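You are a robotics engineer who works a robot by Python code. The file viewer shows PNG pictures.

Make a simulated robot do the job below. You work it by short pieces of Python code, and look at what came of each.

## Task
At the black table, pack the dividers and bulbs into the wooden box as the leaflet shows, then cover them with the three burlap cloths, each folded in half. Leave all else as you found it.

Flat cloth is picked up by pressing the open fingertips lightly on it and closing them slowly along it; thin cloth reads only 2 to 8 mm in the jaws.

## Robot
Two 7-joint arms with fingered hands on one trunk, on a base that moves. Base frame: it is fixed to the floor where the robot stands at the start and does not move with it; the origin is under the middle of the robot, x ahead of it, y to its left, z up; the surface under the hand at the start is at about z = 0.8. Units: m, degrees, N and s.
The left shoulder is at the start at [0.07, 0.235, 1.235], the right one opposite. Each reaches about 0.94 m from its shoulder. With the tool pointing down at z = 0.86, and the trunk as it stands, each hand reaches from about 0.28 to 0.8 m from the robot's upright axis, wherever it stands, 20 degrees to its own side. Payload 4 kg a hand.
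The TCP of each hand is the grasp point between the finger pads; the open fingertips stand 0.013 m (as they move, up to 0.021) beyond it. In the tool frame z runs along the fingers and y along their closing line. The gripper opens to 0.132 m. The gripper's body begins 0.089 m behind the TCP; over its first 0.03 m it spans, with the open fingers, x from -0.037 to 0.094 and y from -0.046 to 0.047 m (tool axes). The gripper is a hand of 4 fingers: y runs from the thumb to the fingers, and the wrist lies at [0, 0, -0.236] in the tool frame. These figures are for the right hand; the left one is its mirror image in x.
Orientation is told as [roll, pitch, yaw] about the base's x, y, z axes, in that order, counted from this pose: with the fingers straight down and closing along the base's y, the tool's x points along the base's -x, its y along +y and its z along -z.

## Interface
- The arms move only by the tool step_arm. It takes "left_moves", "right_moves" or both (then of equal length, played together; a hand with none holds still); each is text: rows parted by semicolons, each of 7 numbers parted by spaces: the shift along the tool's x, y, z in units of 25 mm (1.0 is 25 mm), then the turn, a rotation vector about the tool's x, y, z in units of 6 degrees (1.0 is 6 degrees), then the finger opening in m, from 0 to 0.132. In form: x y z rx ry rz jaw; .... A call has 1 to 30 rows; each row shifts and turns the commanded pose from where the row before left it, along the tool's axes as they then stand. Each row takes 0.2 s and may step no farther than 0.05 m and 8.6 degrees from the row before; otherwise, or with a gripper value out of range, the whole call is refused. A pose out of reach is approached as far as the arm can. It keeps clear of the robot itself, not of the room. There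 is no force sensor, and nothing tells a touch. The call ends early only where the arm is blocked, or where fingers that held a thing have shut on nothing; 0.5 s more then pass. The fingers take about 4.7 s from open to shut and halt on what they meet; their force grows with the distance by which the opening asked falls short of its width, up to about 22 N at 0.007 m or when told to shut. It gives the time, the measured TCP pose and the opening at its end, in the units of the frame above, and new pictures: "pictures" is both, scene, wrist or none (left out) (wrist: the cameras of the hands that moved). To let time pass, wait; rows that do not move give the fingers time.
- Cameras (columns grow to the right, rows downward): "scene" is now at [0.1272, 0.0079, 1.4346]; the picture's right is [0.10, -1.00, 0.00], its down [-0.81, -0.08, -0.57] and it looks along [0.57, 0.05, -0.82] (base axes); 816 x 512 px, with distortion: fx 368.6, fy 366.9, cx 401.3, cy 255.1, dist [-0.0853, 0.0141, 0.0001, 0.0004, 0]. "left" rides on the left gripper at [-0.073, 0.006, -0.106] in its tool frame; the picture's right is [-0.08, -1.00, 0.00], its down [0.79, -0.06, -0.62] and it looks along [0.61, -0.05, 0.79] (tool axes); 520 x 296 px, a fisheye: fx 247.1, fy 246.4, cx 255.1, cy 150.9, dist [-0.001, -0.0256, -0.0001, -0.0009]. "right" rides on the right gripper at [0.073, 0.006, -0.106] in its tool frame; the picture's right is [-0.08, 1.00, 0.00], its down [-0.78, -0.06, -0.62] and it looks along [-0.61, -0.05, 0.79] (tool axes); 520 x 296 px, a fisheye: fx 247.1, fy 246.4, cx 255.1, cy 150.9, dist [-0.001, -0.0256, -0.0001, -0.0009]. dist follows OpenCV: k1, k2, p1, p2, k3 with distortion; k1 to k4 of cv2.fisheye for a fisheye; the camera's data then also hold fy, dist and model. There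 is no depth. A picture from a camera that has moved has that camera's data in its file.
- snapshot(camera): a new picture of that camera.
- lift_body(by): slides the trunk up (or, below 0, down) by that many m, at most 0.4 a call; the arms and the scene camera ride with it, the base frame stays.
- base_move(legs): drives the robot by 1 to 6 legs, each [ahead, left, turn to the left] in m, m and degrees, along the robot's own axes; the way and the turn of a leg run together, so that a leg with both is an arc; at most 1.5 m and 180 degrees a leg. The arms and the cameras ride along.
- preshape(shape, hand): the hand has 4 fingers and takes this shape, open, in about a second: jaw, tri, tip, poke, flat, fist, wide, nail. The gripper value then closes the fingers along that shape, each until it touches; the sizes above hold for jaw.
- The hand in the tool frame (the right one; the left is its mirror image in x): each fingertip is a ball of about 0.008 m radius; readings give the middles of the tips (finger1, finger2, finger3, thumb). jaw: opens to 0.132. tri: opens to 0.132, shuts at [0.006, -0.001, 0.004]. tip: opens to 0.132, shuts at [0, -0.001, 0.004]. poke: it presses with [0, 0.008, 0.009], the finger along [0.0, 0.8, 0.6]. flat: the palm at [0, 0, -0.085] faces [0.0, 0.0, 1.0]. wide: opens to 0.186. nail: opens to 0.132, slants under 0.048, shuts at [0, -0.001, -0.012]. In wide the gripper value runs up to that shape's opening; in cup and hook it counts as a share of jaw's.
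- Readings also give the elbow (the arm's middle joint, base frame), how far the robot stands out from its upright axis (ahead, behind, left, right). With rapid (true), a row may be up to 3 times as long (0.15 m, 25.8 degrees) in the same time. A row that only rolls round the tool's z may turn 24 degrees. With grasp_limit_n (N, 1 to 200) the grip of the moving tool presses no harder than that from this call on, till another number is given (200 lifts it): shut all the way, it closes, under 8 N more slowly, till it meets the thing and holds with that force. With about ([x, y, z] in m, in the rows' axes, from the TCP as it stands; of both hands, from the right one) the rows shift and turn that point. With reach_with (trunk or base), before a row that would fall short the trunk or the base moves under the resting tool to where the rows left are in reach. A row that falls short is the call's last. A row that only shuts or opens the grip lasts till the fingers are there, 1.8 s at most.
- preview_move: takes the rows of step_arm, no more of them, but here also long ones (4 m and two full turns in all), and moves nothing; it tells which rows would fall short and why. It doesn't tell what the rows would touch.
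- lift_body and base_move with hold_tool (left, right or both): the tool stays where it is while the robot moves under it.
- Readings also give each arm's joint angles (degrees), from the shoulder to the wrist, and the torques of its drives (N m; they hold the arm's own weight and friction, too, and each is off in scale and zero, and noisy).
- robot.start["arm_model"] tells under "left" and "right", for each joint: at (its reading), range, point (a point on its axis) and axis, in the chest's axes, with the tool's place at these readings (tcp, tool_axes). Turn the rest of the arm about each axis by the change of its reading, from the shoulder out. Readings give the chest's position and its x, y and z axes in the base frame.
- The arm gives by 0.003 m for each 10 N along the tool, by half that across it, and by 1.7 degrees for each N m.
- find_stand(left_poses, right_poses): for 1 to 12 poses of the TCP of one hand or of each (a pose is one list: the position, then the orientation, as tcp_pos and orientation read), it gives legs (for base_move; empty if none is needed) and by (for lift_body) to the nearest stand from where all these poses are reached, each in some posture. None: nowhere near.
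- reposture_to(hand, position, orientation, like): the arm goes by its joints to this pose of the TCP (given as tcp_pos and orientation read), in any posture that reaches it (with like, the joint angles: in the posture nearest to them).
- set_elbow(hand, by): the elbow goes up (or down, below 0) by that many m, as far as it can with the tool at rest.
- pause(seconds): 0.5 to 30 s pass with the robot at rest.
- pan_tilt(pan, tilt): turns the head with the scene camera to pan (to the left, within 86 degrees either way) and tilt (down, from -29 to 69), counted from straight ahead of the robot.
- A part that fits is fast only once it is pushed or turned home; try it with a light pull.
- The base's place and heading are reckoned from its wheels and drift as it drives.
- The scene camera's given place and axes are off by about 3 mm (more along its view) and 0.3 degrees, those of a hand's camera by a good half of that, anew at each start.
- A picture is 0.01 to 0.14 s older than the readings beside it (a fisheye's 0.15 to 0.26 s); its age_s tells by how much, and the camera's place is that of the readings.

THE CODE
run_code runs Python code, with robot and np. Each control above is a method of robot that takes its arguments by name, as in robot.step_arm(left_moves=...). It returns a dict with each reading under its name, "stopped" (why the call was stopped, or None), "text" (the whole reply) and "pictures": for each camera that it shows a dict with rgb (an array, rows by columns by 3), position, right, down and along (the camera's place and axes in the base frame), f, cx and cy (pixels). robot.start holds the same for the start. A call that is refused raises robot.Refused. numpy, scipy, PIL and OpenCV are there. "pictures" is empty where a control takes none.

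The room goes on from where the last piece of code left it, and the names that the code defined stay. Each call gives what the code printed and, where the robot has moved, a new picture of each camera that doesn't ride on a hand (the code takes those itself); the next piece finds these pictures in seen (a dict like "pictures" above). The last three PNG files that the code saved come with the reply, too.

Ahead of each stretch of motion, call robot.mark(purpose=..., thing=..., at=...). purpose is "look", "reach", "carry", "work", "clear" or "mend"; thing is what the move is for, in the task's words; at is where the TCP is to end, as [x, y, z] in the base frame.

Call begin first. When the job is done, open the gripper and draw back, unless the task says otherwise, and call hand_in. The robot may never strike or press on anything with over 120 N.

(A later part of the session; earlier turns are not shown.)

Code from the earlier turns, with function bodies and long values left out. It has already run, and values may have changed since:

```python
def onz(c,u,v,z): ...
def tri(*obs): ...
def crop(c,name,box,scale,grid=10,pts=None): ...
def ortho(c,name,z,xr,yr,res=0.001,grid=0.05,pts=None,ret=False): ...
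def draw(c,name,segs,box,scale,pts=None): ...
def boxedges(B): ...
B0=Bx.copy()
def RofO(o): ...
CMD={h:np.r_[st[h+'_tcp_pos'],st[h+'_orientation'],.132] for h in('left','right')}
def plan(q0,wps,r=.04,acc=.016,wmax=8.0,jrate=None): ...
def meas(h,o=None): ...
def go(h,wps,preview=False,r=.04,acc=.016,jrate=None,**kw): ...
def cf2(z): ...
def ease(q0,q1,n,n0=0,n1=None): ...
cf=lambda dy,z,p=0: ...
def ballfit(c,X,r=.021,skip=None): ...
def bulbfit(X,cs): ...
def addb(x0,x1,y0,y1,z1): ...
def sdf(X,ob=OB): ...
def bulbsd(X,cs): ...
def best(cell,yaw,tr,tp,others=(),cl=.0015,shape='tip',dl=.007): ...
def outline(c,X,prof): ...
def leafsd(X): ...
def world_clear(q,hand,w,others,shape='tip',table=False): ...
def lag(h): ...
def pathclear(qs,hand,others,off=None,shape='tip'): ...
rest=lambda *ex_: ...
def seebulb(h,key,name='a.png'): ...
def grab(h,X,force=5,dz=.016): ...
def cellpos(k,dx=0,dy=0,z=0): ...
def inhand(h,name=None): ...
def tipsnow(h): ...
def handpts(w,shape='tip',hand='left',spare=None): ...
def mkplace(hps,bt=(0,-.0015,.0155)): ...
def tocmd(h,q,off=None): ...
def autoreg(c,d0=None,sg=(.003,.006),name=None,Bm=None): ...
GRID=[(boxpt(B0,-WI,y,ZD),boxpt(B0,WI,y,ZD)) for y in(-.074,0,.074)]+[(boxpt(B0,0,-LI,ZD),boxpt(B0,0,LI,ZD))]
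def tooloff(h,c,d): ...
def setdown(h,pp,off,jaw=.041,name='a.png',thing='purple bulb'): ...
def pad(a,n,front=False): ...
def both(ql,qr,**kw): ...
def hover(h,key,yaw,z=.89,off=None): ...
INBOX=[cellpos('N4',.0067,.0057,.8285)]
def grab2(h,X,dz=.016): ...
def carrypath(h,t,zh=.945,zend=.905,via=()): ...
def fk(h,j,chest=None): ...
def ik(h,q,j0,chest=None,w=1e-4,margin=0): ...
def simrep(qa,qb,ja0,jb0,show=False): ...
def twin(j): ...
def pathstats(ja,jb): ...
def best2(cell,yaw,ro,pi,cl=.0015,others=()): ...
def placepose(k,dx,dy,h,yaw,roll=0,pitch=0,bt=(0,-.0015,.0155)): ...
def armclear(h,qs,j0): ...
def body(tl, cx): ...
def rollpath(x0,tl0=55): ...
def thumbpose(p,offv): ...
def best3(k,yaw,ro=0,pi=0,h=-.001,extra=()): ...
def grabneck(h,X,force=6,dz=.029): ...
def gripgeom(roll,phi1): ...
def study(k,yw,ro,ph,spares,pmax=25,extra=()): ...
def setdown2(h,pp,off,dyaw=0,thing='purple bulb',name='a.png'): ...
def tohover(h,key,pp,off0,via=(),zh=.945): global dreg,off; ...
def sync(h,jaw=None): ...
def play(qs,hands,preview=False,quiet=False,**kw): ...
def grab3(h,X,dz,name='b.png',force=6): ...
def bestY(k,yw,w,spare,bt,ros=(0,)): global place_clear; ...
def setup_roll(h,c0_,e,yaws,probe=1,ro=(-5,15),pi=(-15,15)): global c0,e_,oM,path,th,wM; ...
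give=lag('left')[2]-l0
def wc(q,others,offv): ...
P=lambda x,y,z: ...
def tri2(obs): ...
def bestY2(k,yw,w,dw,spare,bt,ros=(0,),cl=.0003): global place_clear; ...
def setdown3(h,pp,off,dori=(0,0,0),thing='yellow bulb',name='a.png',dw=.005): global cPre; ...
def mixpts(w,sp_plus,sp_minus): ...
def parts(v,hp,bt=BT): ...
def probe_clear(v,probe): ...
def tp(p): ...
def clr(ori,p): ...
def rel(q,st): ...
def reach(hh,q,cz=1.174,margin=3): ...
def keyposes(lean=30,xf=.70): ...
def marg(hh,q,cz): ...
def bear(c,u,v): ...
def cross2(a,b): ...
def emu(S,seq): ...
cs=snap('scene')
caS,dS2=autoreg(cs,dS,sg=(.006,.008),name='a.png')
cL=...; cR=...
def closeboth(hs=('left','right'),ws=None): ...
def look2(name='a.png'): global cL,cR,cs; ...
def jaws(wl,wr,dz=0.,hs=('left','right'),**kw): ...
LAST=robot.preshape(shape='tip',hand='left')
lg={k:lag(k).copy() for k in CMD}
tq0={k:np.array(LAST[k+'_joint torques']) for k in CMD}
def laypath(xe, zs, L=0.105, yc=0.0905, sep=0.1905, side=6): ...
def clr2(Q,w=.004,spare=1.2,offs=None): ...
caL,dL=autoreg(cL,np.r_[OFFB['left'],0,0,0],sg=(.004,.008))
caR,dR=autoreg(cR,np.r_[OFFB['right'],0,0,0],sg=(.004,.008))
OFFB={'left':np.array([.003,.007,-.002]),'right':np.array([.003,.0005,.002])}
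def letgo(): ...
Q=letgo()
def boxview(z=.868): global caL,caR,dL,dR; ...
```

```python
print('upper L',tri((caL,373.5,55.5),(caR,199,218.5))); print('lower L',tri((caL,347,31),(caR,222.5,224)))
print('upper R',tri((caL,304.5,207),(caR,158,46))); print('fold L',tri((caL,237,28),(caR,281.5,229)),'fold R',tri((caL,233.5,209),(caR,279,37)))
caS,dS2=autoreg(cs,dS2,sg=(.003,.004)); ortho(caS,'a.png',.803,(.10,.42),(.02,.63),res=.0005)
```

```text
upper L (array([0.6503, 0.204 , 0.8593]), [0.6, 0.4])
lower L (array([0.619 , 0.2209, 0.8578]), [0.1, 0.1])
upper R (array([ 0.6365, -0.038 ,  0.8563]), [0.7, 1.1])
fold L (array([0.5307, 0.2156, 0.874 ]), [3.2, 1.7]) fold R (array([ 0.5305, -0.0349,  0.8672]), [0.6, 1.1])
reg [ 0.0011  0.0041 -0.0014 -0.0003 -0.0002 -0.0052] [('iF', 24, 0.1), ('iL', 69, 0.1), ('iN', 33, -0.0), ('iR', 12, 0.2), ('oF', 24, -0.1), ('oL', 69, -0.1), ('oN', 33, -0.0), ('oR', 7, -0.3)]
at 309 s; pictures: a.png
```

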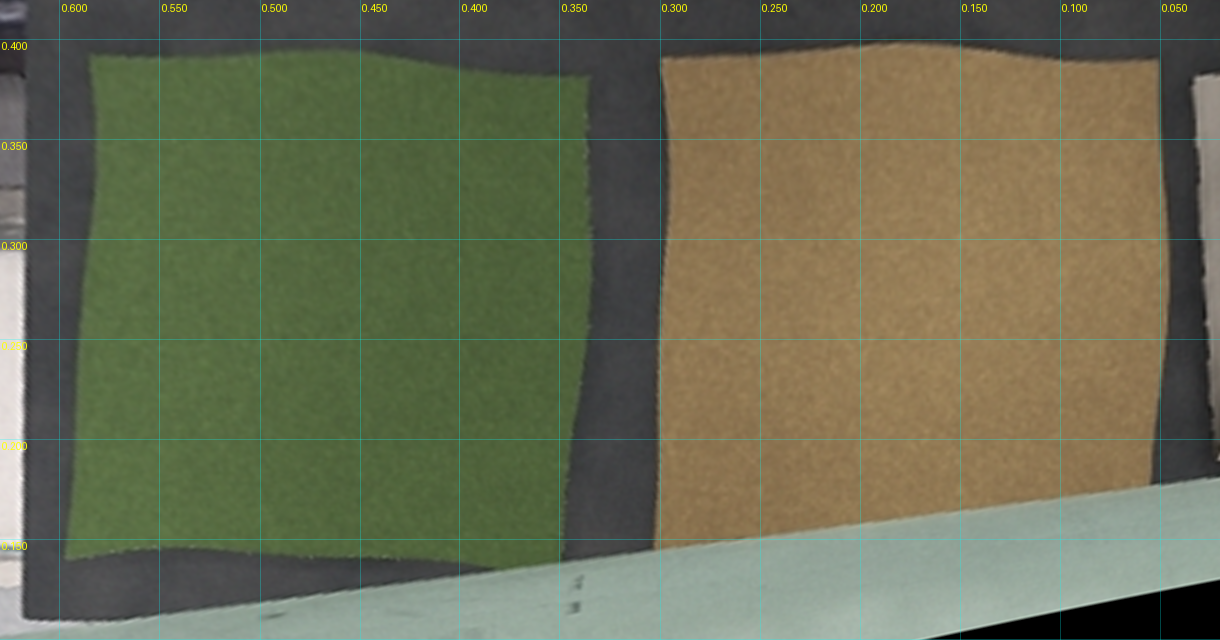

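```python
OFFG={'left':np.array([.001,.005,-.003]),'right':np.array([.002,.002,.002])}
oM=[12,0,90]; wM=.056; th=np.array([0,-.037,.0035]); yD=.0923+.0743
print(GRID)
def tpR(p): return np.r_[np.array(p)-RofO(oM)@th-np.array([.002,.001,.002])-[-.001,-.0004,-.0005],oM,wM]
pA=[.639,yD,.863+.0088+.002+.012]
cl_=CMD['left']; cr_=CMD['right']
gl=np.r_[np.array([.2725,.559,.85])-OFFG['left'],-.2,0,87.5,.05]
ql=plan(cl_,[(np.r_[.36,.46,.94,-.2,0,88,.05],.04,.1),(gl,.035)],acc=.01)
qA=tpR(pA); qr=plan(cr_,[(np.r_[qA[:2],.945,qA[3:]],.03,.04),(qA,.015)],acc=.008)
qr=np.vstack([np.repeat(cr_[None],2,0),qr]); n=max(len(ql),len(qr)); Q=np.c_[pad(ql,n),pad(qr,n)]
print(n,np.linalg.norm(Q[:,:3]-Q[:,7:10],axis=1).round(2),clr2(Q[-6:]),clr2(np.r_[gl,tpR([.639,yD,.8725])]),clr2(np.r_[gl,tpR([.619,yD,.8725])]))
pv=play(Q,['left','right'],preview=True)
```

```text
[(array([0.50794506, 0.01800732, 0.8628    ]), array([0.6711845 , 0.01861094, 0.8628    ])), (array([0.50767143, 0.09200681, 0.8628    ]), array([0.67091087, 0.09261043, 0.8628    ])), (array([0.5073978, 0.1660063, 0.8628   ]), array([0.67063724, 0.16660992, 0.8628    ])), (array([ 0.58983846, -0.05570395,  0.8628    ]), array([0.58874384, 0.24032119, 0.8628    ]))]
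17 [0.19 0.2  0.22 0.24 0.26 0.28 0.3  0.32 0.34 0.36 0.39 0.42 0.45 0.48
 0.5  0.51 0.51] [(256, 21), (280, 14), (303, 12), (321, 12), (330, 12), (333, 12)] [(333, 0)] [(333, 0)]
17 rows; every row is in reach
left fingertips at the last pose, as now bent (base frame): [[0.17, 0.582, 0.863], [0.238, 0.556, 0.847], [0.17, 0.536, 0.861], [0.305, 0.553, 0.848]]
right fingertips at the last pose, as now bent (base frame): [[0.504, 0.143, 0.928], [0.569, 0.166, 0.896], [0.505, 0.189, 0.928], [0.634, 0.166, 0.884]]
at 309 s; pictures: scene
```

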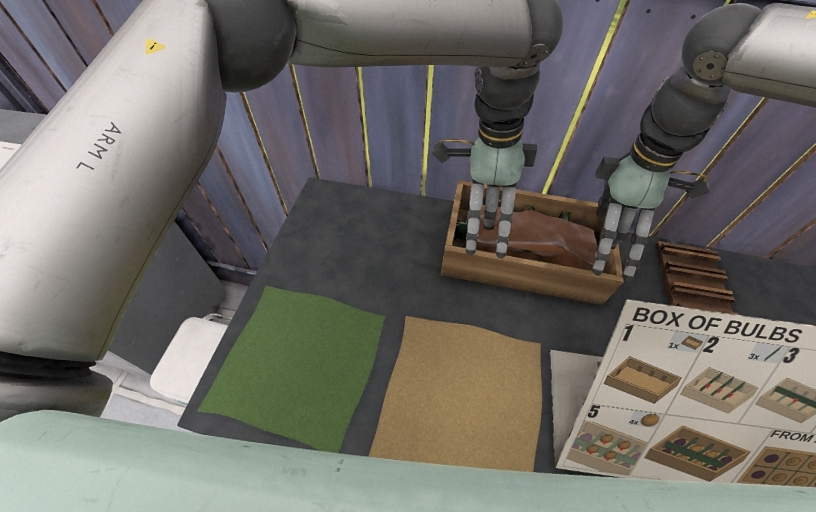

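```python
robot.mark(purpose='mend',thing='brown burlap cloth',at=tpR([.619,yD,.8725])[:3].round(3).tolist())
o=play(Q,['left','right'],quiet=True); h='right'
look2(); caR,dR=autoreg(cR,dR,sg=(.003,.006)); off=tooloff(h,cR,dR)
tipw=meas(h)[:3]+off+RofO(meas(h)[3:6])@np.array(o['right_fingertips'][3]); print(off.round(4),'thumb',tipw.round(4),'want',pA,lag(h).round(4))
draw(caR,'b.png',list(boxedges(B0).values())[:8]+GRID,(60,0,460,260),3)
```

```text
reg [-0.0001  0.0031  0.0013  0.0043 -0.0091 -0.0055] [('iF', 15, -0.2), ('iL', 60, -0.0), ('iN', 21, 0.1), ('oF', 15, 0.5), ('oL', 60, 0.0), ('oN', 19, -0.1)]
[0.0013 0.0036 0.0015] thumb [0.6389 0.1688 0.885 ] want [0.639, 0.1666, 0.8858] [-0.0005 -0.0006 -0.0005]
at 313 s; pictures: scene, a.png, b.png
```

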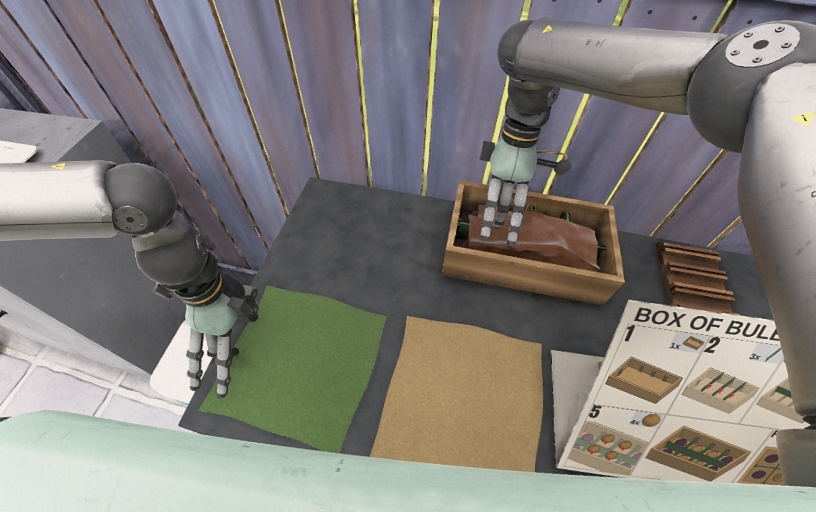

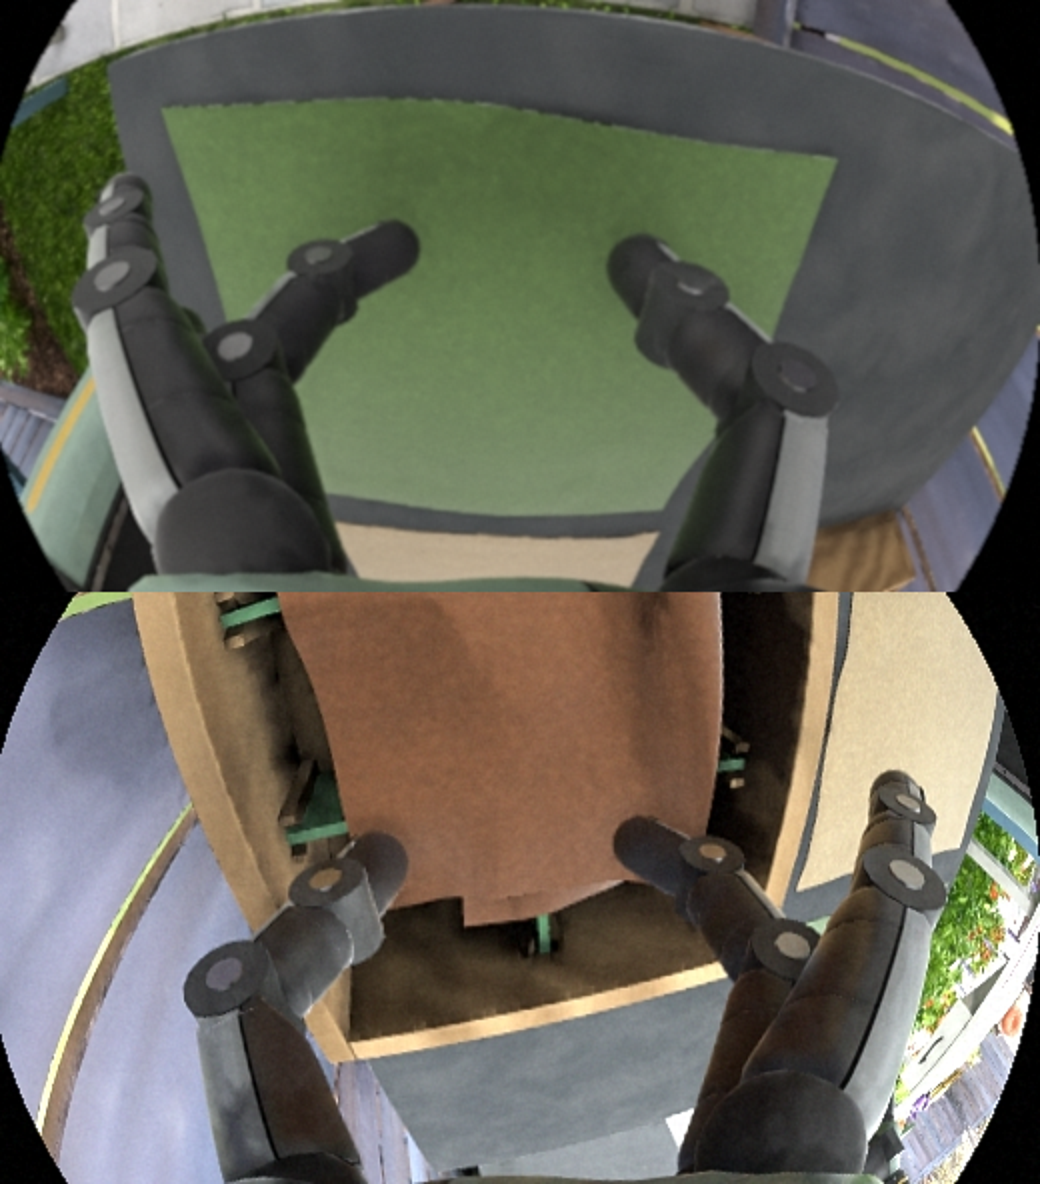

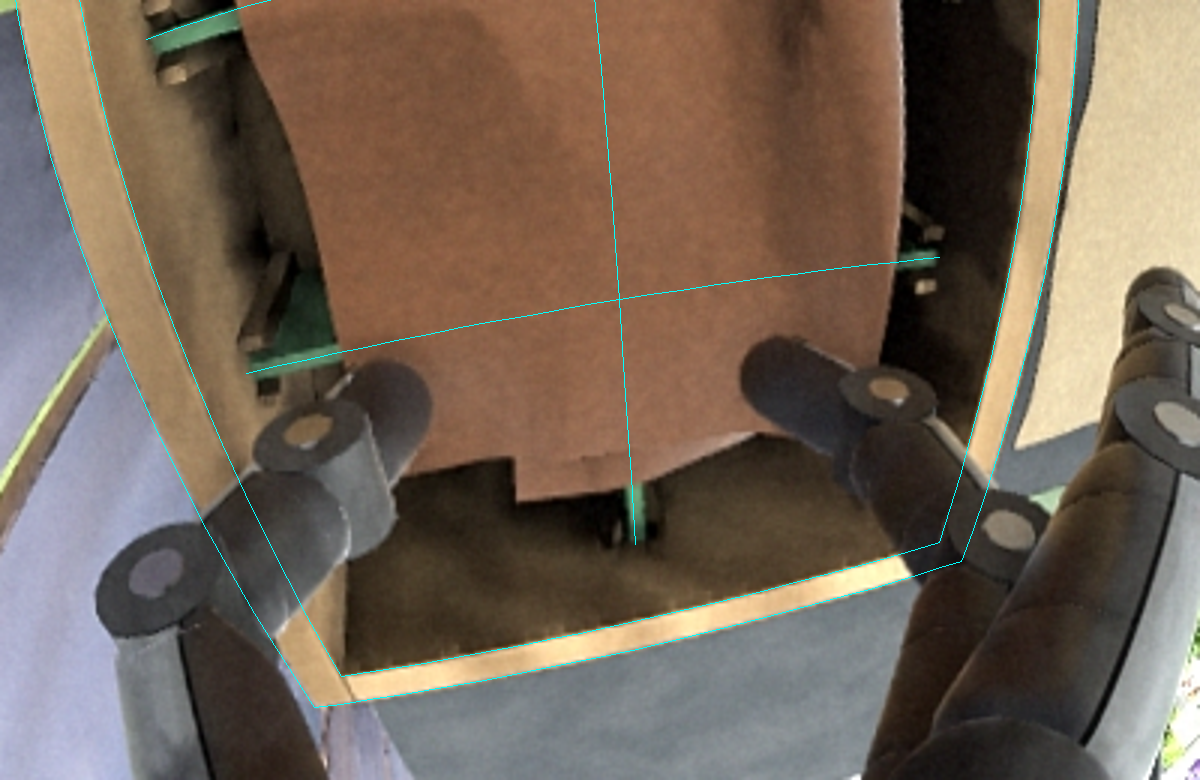

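```python
lg0=lag(h).copy(); q=CMD[h].copy(); q[:3]+=[.0015,-.002,-.0135]
o=go(h,[(q,.006)],acc=.005,quiet=True); print((lag(h)-lg0).round(4))
```

```text
[-0.0001  0.0005  0.0007]
at 314 s; pictures: scene
```

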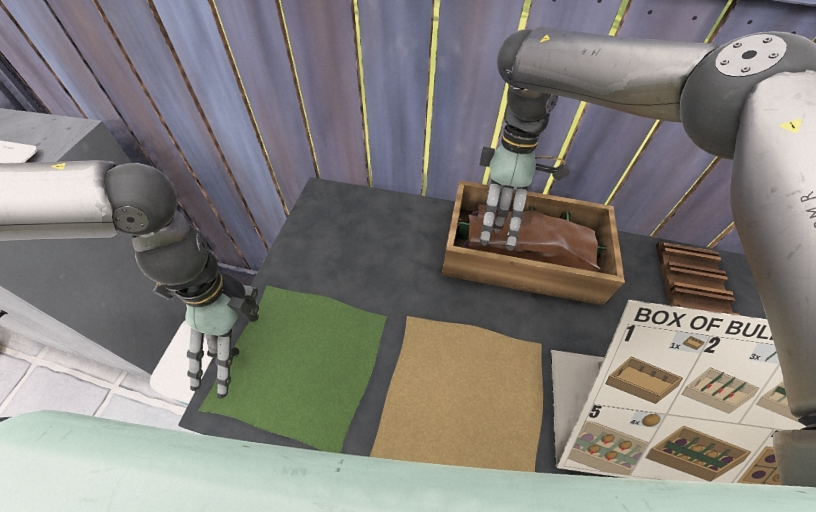

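```python
q0=CMD[h].copy(); q1=q0.copy(); q1[:3]+=[-.002,0,-.0005]; q2=q0.copy(); q2[:3]+=[-.020,0,-.0005]; q3=q2.copy(); q3[2]+=.035
o=go(h,[(q1,.003,.001),(q2,.004,.0),(q3,.012)],acc=.004,quiet=True)
look2(); caR,dR=autoreg(cR,dR,sg=(.003,.006)); ortho(caR,'b.png',.861,(.48,.70),(.02,.27),res=.0003,pts=INBOX)
```

```text
reg [-0.0004  0.0026  0.0009  0.0048 -0.0109 -0.007 ] [('iF', 24, -0.2), ('iL', 69, -0.0), ('iN', 18, 0.1), ('oF', 24, 0.2), ('oL', 69, -0.0), ('oN', 18, -0.1)]
at 317 s; pictures: scene, a.png, b.png
```

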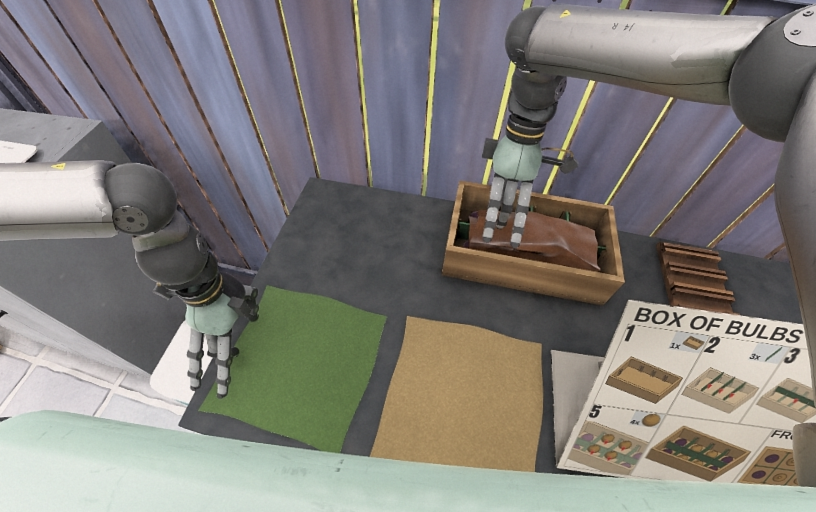

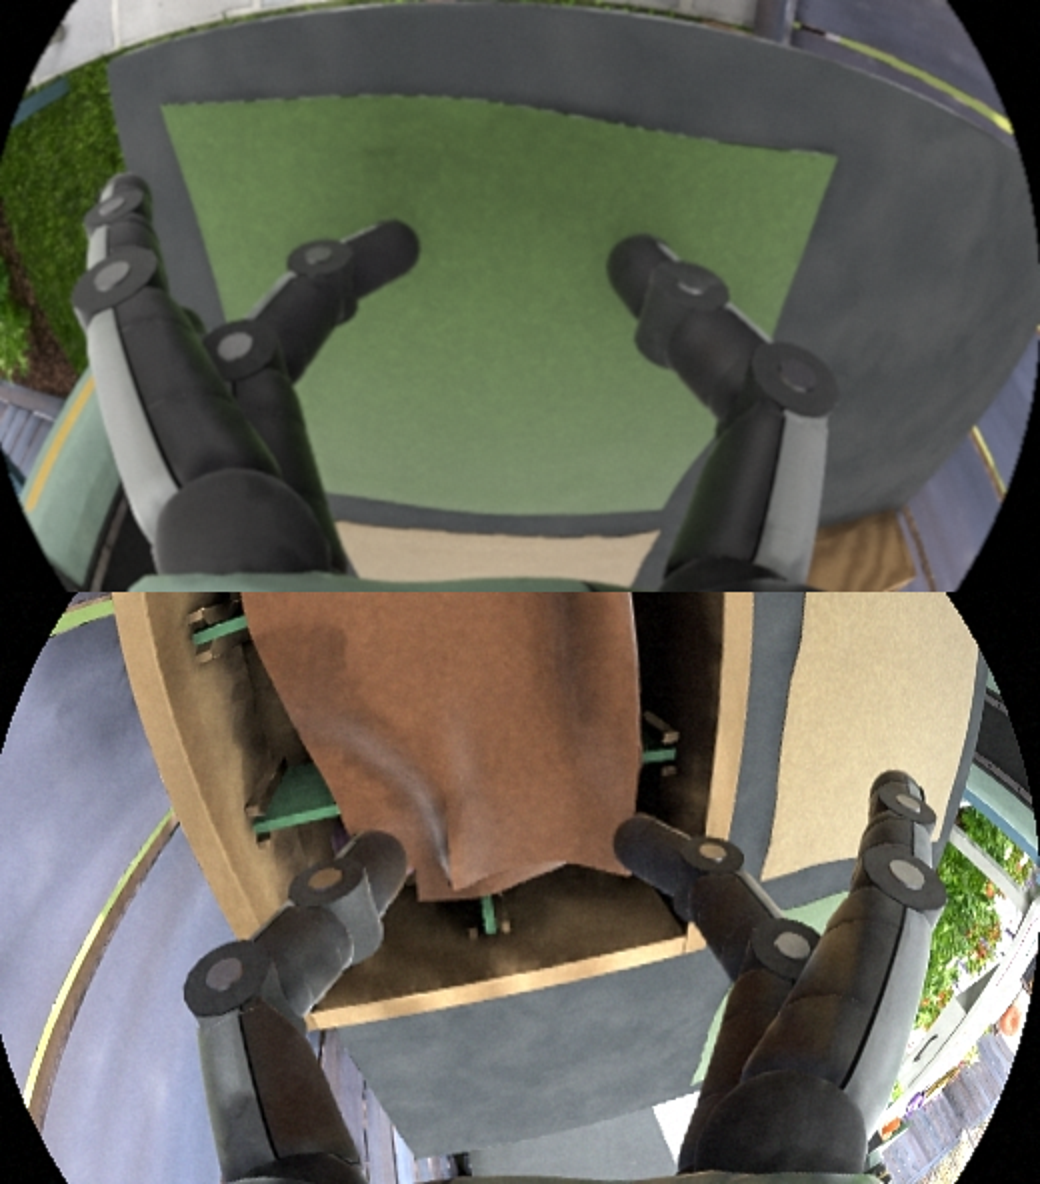

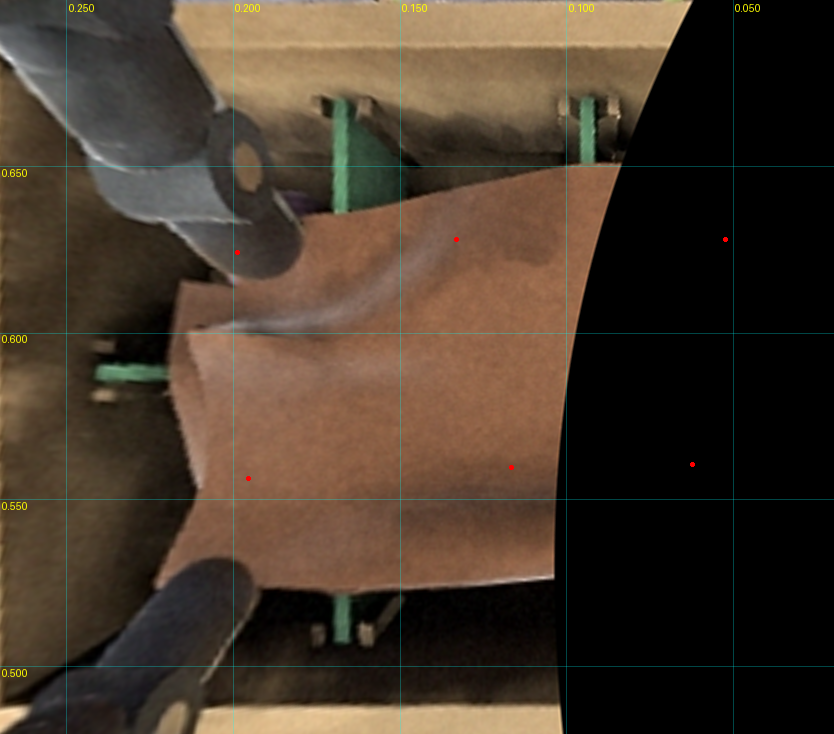

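```python
robot.mark(purpose='reach',thing='green burlap cloth',at=[.268,.463,.815])
c=CMD[h]; gr=np.r_[np.array([.2635,.367,.85])-OFFG['right'],-.15,0,87.5,.05]
qr=plan(c,[(np.r_[c[0]-.02,c[1]+.01,.95,8,0,90,.054],.025,.03),(np.r_[.36,.32,.93,0,0,88,.05],.04,.08),(gr,.03)],acc=.01)
print(clr2(np.c_[pad(CMD['left'][None],len(qr)),qr]))
pv=play(qr,[h],preview=True)
if pv['text'].startswith('every row'):
    o=play(qr,[h],quiet=True); look2(); crop(cs,'b.png',(420,160,640,320),5,grid=0)
    for k in CMD: print(k,meas(k).round(4).tolist(),lag(k).round(4),o[k+'_fingertips'])
```

```text
[(333, 39), (333, 48), (333, 52), (333, 51), (333, 46), (333, 38), (333, 39), (333, 58), (333, 85), (333, 110), (333, 130), (333, 148), (333, 165), (333, 180), (333, 190), (333, 193)]
16 rows; every row is in reach
right fingertips at the last pose, as now bent (base frame): [[0.158, 0.347, 0.858], [0.226, 0.367, 0.841], [0.16, 0.393, 0.859], [0.298, 0.363, 0.843]]
left [0.2714, 0.5548, 0.8519, -0.4, 0.2, 87.3, 0.0489] [-0.0001  0.0008 -0.0011] [[-0.0231, 0.1015, -0.0123], [-0.0008, 0.0337, 0.0045], [0.0233, 0.1003, -0.0098], [0.0, -0.0344, 0.0037]]
right [0.2611, 0.3654, 0.847, -0.4, 0.0, 87.4, 0.0499] [-0.0004  0.0004 -0.001 ] [[0.0231, 0.102, -0.0122], [0.0003, 0.0334, 0.0058], [-0.0231, 0.1025, -0.0124], [0.0004, -0.0363, 0.0037]]
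at 321 s; pictures: scene, a.png, b.png
```

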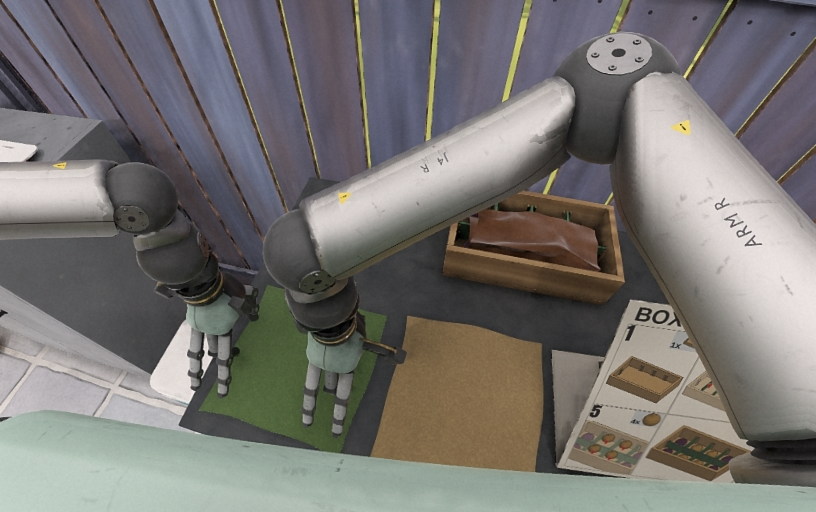

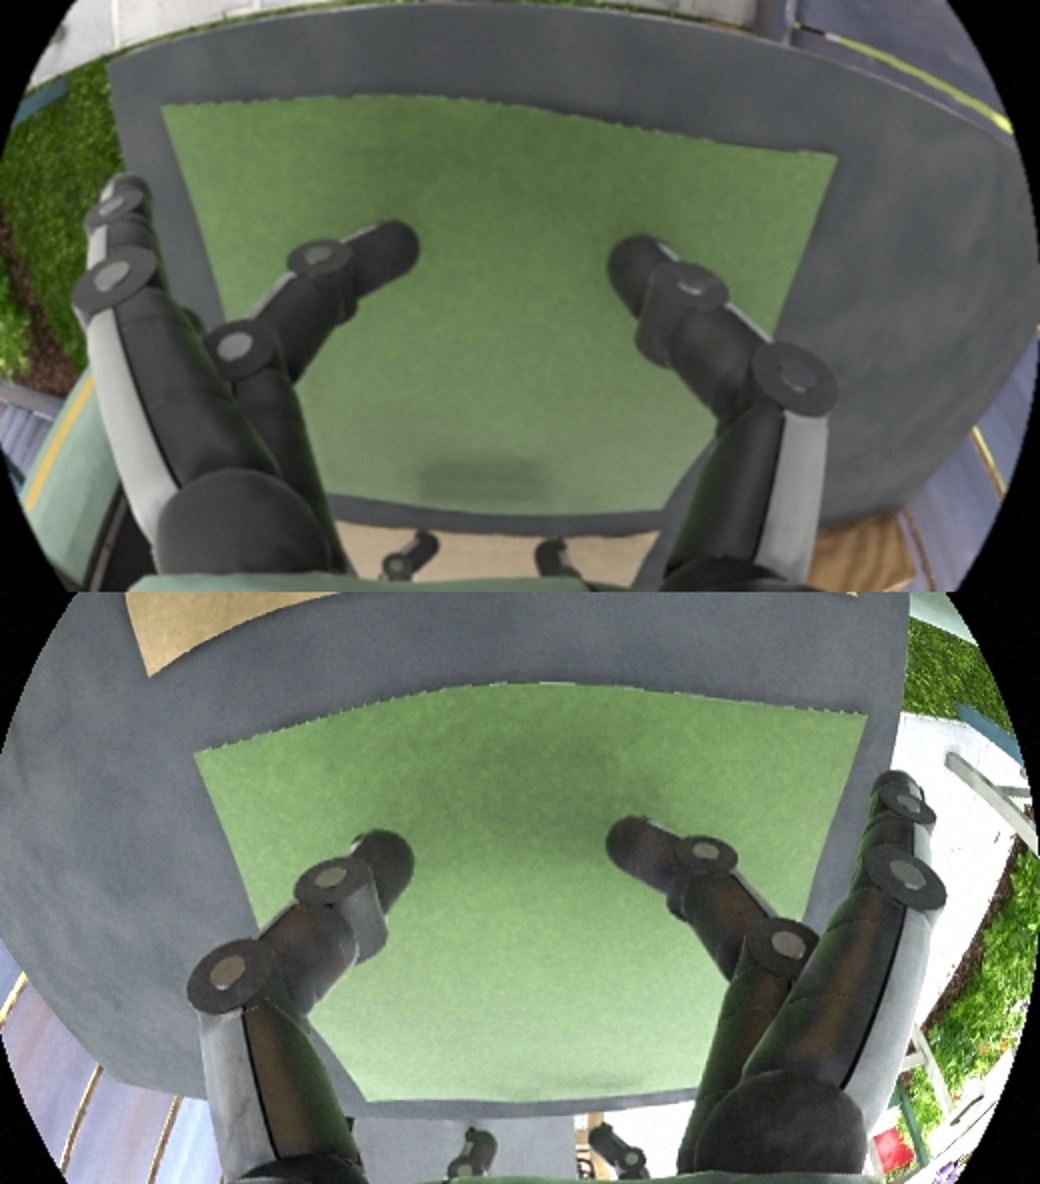

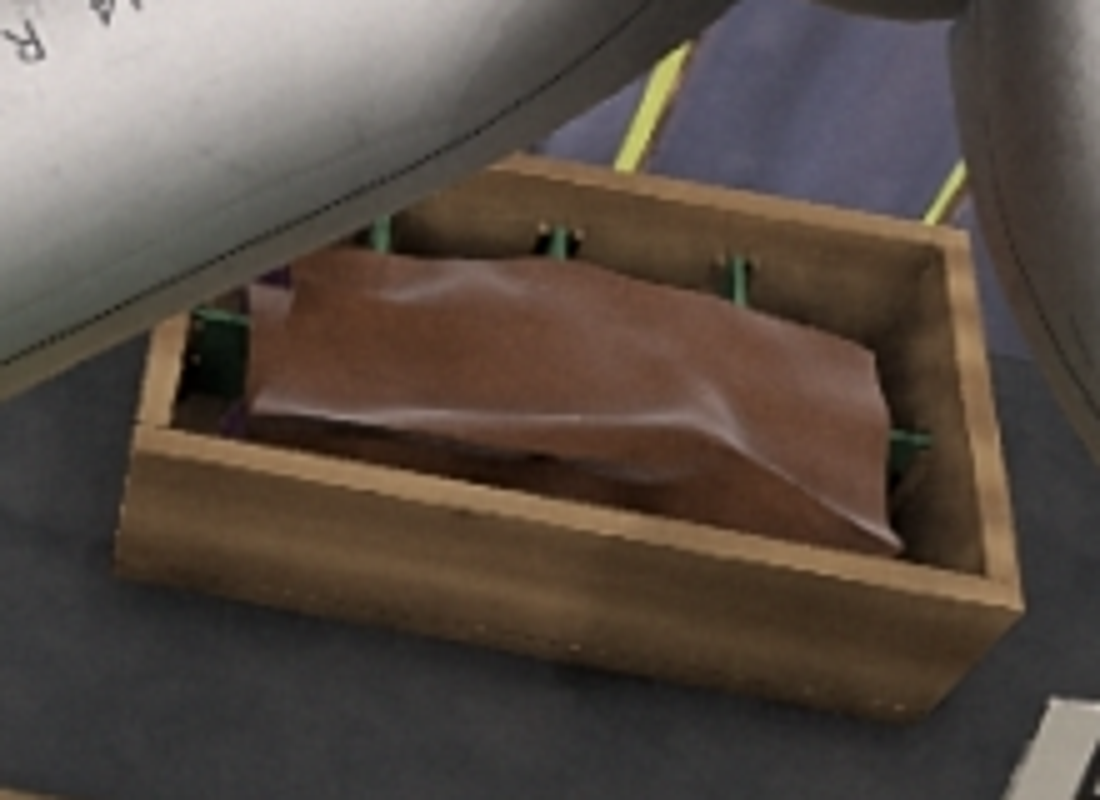

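```python
for nm,c_,ps,zs in(('L',cL,((81,53),(418,78.5)),(.802,.804,.806)),('R',cR,((97.5,80.5),(433.5,61.5)),(.798,.80,.802))):
    for z in zs:
        a_,b_=[onz(c_,*p,z) for p in ps]; print(nm,z,a_.round(4),b_.round(4),np.linalg.norm(a_-b_).round(4),((a_+b_)/2).round(4))
ortho(cL,'a.png',.804,(.11,.41),(.31,.62),res=.0005,pts=[meas('left')[:3]]); ortho(cR,'b.png',.80,(.11,.41),(.31,.62),res=.0005,pts=[meas('right')[:3]])
```

```text
L 0.802 [0.1389 0.5944 0.802 ] [0.3969 0.5795 0.802 ] 0.2584 [0.2679 0.587  0.802 ]
L 0.804 [0.1406 0.5948 0.804 ] [0.3953 0.5801 0.804 ] 0.2551 [0.2679 0.5875 0.804 ]
L 0.806 [0.1422 0.5953 0.806 ] [0.3936 0.5807 0.806 ] 0.2518 [0.2679 0.588  0.806 ]
R 0.798 [0.3786 0.3315 0.798 ] [0.1214 0.3434 0.798 ] 0.2575 [0.25   0.3375 0.798 ]
R 0.8 [0.377 0.331 0.8  ] [0.1231 0.3428 0.8   ] 0.2542 [0.25   0.3369 0.8   ]
R 0.802 [0.3753 0.3305 0.802 ] [0.1247 0.3421 0.802 ] 0.2509 [0.25   0.3363 0.802 ]
at 321 s; pictures: a.png, b.png
```

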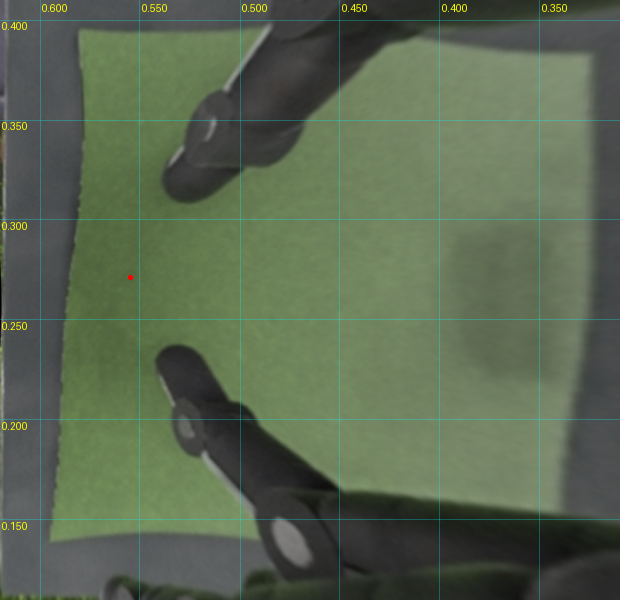

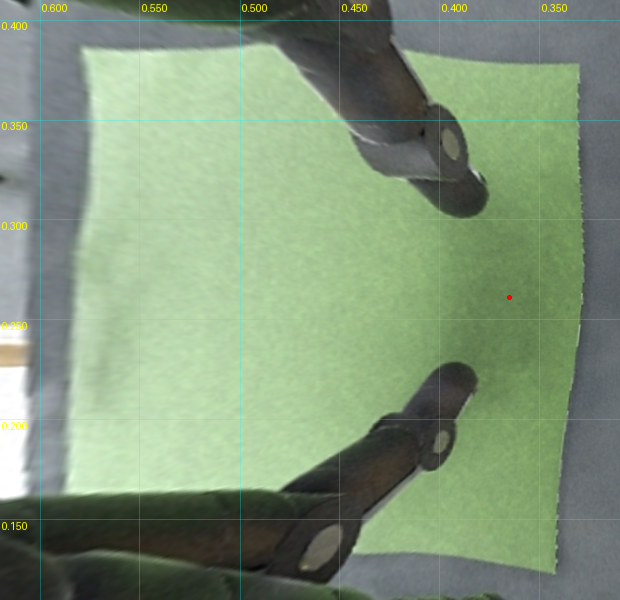

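```python
def press(tl,tr,hs=('left','right')):
    global lg,tq0
    lg={k:lag(k).copy() for k in CMD}; tq0={k:np.array(LAST[k+'_joint torques']) for k in CMD}
    a=np.concatenate([CMD[k] for k in hs]); f=np.concatenate([{'left':tl,'right':tr}[k] for k in hs]); m=f.copy(); m[2::7]+=.012
    o=play(plan(a,[(m,.01,.005),(f,.006)],acc=.005),list(hs),quiet=True); give(hs); return o
def give(hs=('left','right')):
    for k in hs: print(k,meas(k).round(4).tolist(),'cmd',CMD[k][2:5].round(4),'give',(lag(k)-lg[k]).round(4),(np.array(LAST[k+'_joint torques'])-tq0[k]).round(1),LAST[k+'_fingertips'][1::2])
tl=CMD['left'].copy(); tr=CMD['right'].copy(); tl[0]=.2696; tl[2]=.8165; tl[3]=0.1; tr[0]=.255; tr[1]=.3645; tr[2]=.8105; tr[3]=.5
o=press(tl,tr)
```

```text
left [0.2701, 0.5555, 0.8173, -0.2, -0.1, 87.4, 0.0495] cmd [0.8165 0.1    0.    ] give [0.0006 0.0007 0.0019] [-1.3  1.1 -0.6  0.8  0.4  0.3  0. ] [[-0.0008, 0.0337, 0.0045], [0.0, -0.0344, 0.0037]]
right [0.2543, 0.3647, 0.8126, 0.3, -0.2, 87.5, 0.0513] cmd [0.8105 0.5    0.    ] give [-0.0003 -0.0002  0.0031] [-3.  -1.1 -2.4 -0.4  0.4 -0.2 -0.2] [[-0.0001, 0.0326, 0.0051], [0.0004, -0.0363, 0.0037]]
at 323 s; pictures: scene
```

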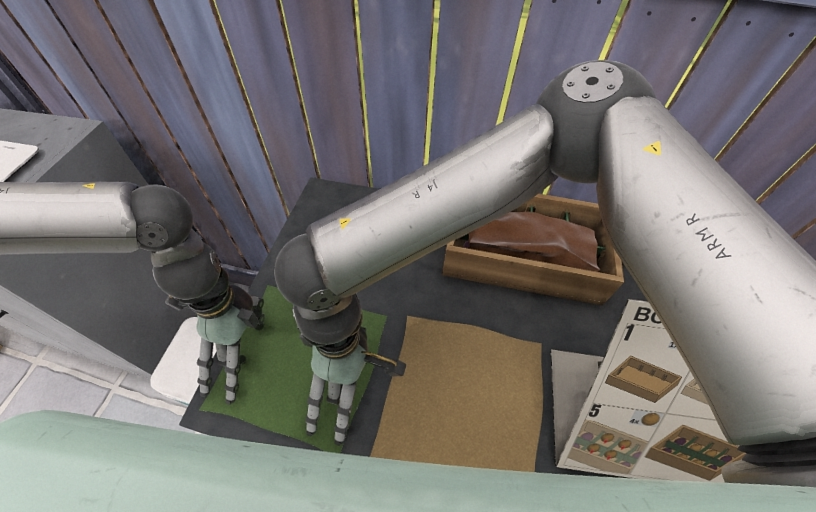

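```python
robot.mark(purpose='work',thing='green burlap cloth',at=[.266,.463,.815])
o=jaws(0.,0.,grasp_limit_n=9); look2()
```

```text
t 325.4 stopped stopped in row 1 (right hand): the held thing left the tool; the commanded pose is now the measured one
left [0.2691, 0.5548, 0.8155, -0.1, 0.0, 87.4, 0.0178] give 0.0 [[-0.0236, 0.087, 0.0005], [0.0001, 0.0075, 0.0005], [0.0228, 0.0891, -0.0008], [-0.0004, -0.0132, -0.0004]]
right [0.2531, 0.365, 0.8133, 0.2, -0.1, 87.6, 0.0286] give 0.0 [[0.0223, 0.1023, -0.0121], [0.0005, 0.0147, 0.0063], [-0.0231, 0.1025, -0.0124], [-0.0002, -0.032, 0.0043]]
at 326 s; pictures: scene, a.png
```

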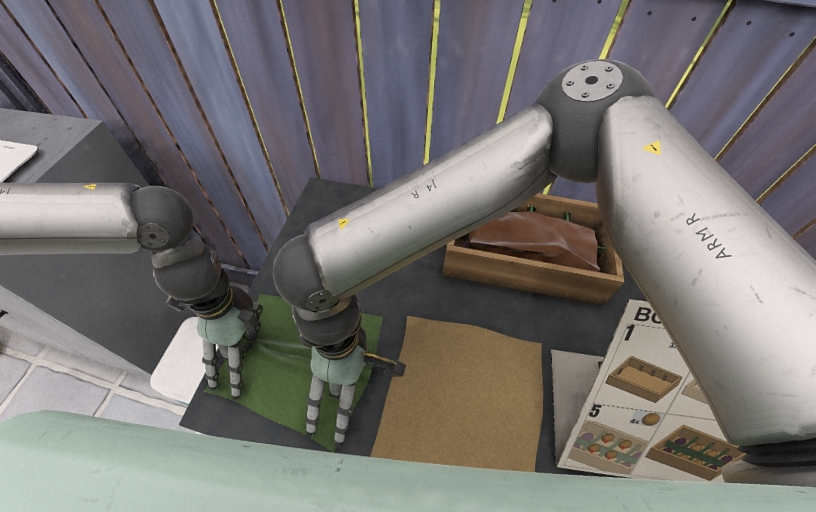

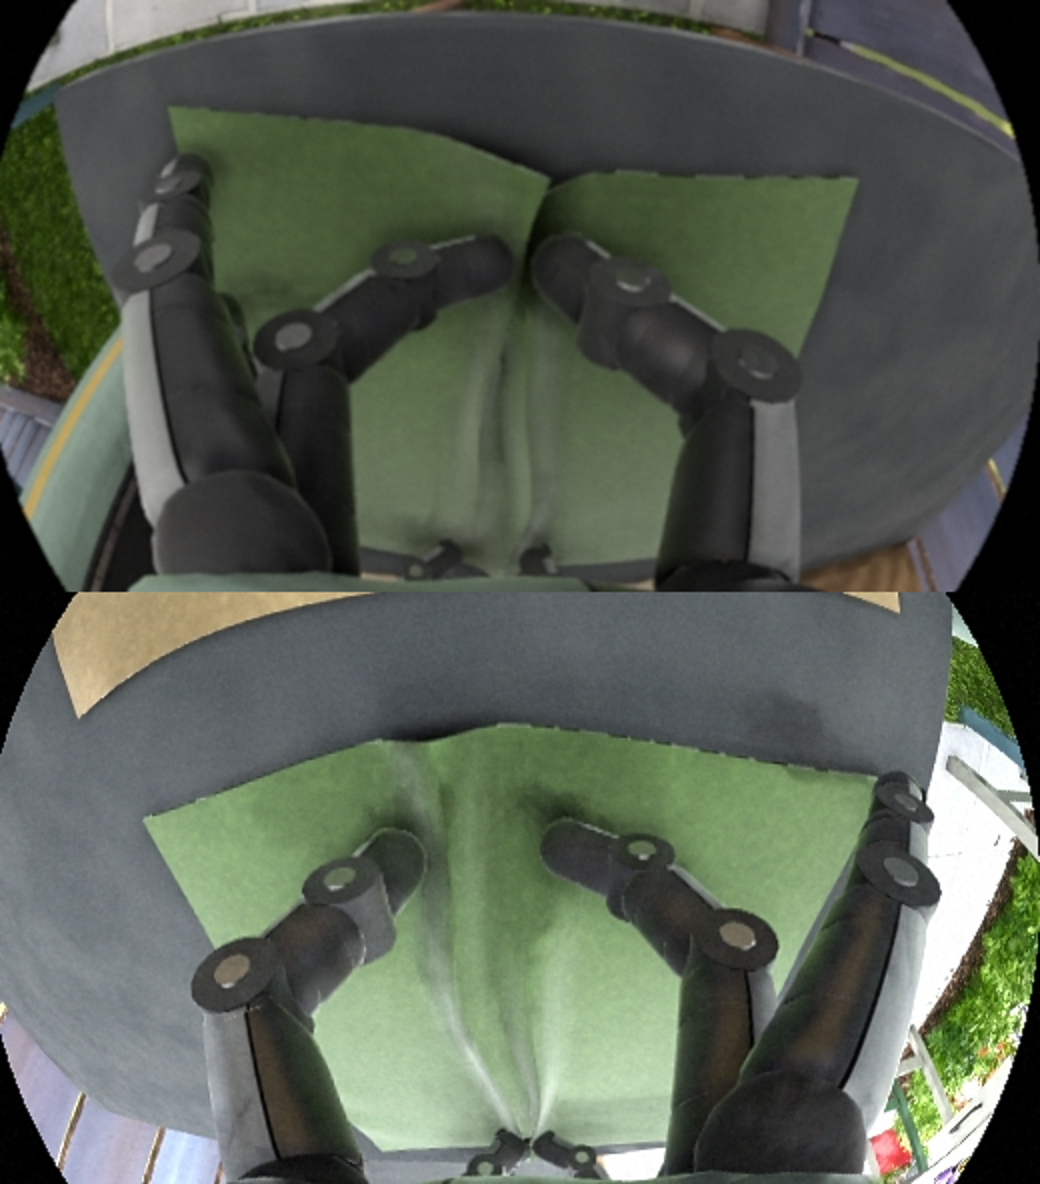

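```python
print('R far',onz(cR,72.5,113,.80).round(4),'R near',onz(cR,440,92.5,.80).round(4),'(were 0.377,0.331 / 0.123,0.343)')
print('L near',onz(cL,84.5,53.5,.805).round(4),'L far',onz(cL,429,90,.805).round(4),'(were 0.141,0.595 / 0.394,0.580)')
crop(cR,'a.png',(150,50,480,200),3,grid=10); crop(cL,'b.png',(180,60,360,200),5,grid=10)
```

```text
R far [0.3731 0.3382 0.8   ] R near [0.1315 0.3524 0.8   ] (were 0.377,0.331 / 0.123,0.343)
L near [0.1707 0.6018 0.805 ] L far [0.3734 0.5861 0.805 ] (were 0.141,0.595 / 0.394,0.580)
at 326 s; pictures: a.png, b.png
```

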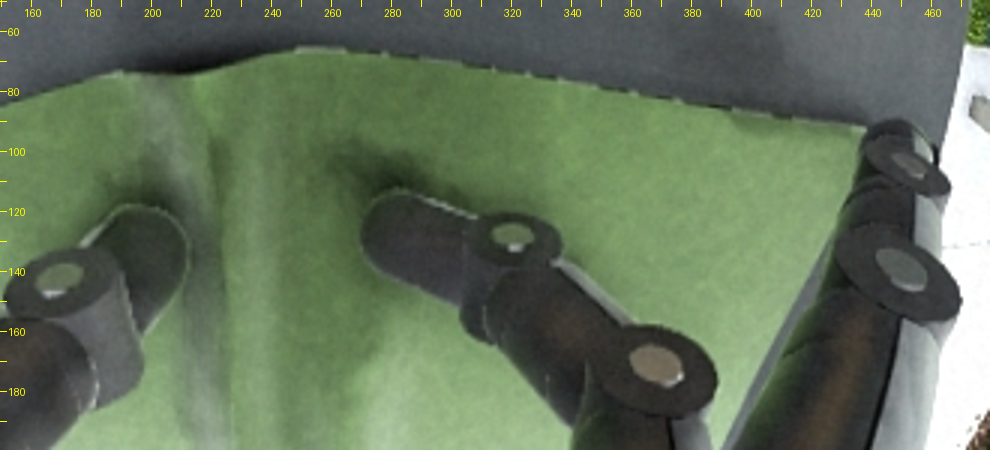

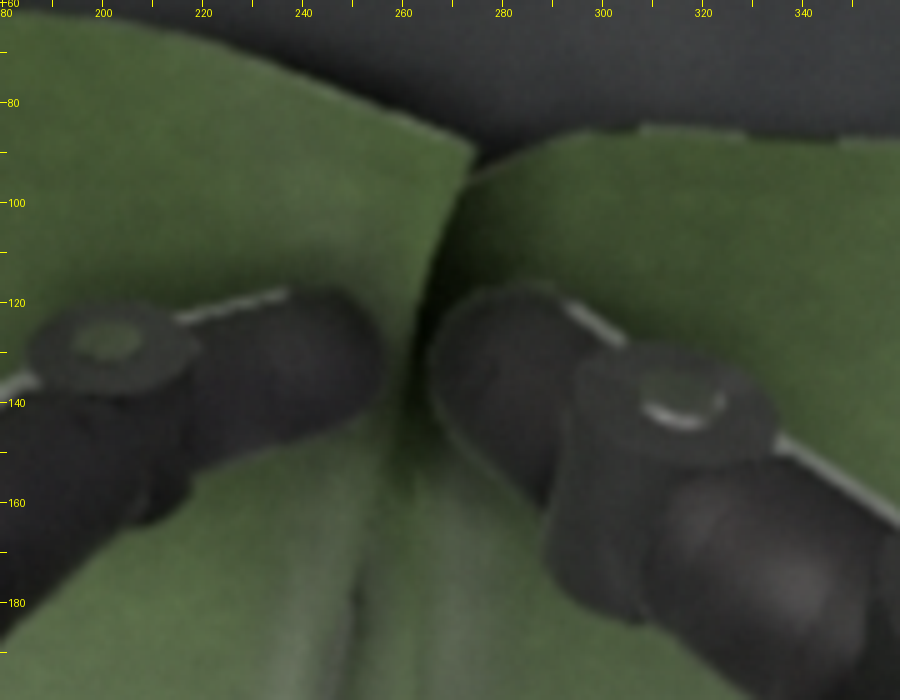

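```python
print([onz(cR,*p,.80).round(4) for p in((428,122),(415,150),(402,176),(392,197))])
print([onz(cR,*p,.80).round(4) for p in((85,135),(100,165))], 'finger x',(meas('right')[0]-.0147),'thumb x',meas('right')[0]+.032)
```

```text
[array([0.136 , 0.3751, 0.8   ]), array([0.1405, 0.3989, 0.8   ]), array([0.1447, 0.4244, 0.8   ]), array([0.1468, 0.4489, 0.8   ])]
[array([0.3713, 0.3569, 0.8   ]), array([0.3727, 0.3845, 0.8   ])] finger x 0.2384 thumb x 0.2851
at 326 s; pictures: none, as the robot has not moved
```

```python
q=CMD['right'].copy(); q[2]=.8114; q[3]=.3; q[6]=0; q[0]+=.002
o=play([q,q],['right'],quiet=True,grasp_limit_n=11)
for k in CMD: print(k,meas(k).round(4).tolist(),o[k+'_fingertips'])
look2()
```

```text
left [0.2691, 0.5549, 0.8165, -0.1, -0.1, 87.4, 0.0112] [[-0.0236, 0.082, 0.0017], [0.0, 0.0072, 0.002], [0.0231, 0.0825, 0.0024], [0.0004, -0.0116, 0.0024]]
right [0.2555, 0.3648, 0.8128, 0.0, -0.2, 87.5, 0.0111] [[0.0231, 0.1023, -0.0126], [0.0006, 0.0063, 0.0043], [-0.0231, 0.1025, -0.0124], [0.0, -0.0209, 0.0031]]
at 326 s; pictures: scene, a.png
```

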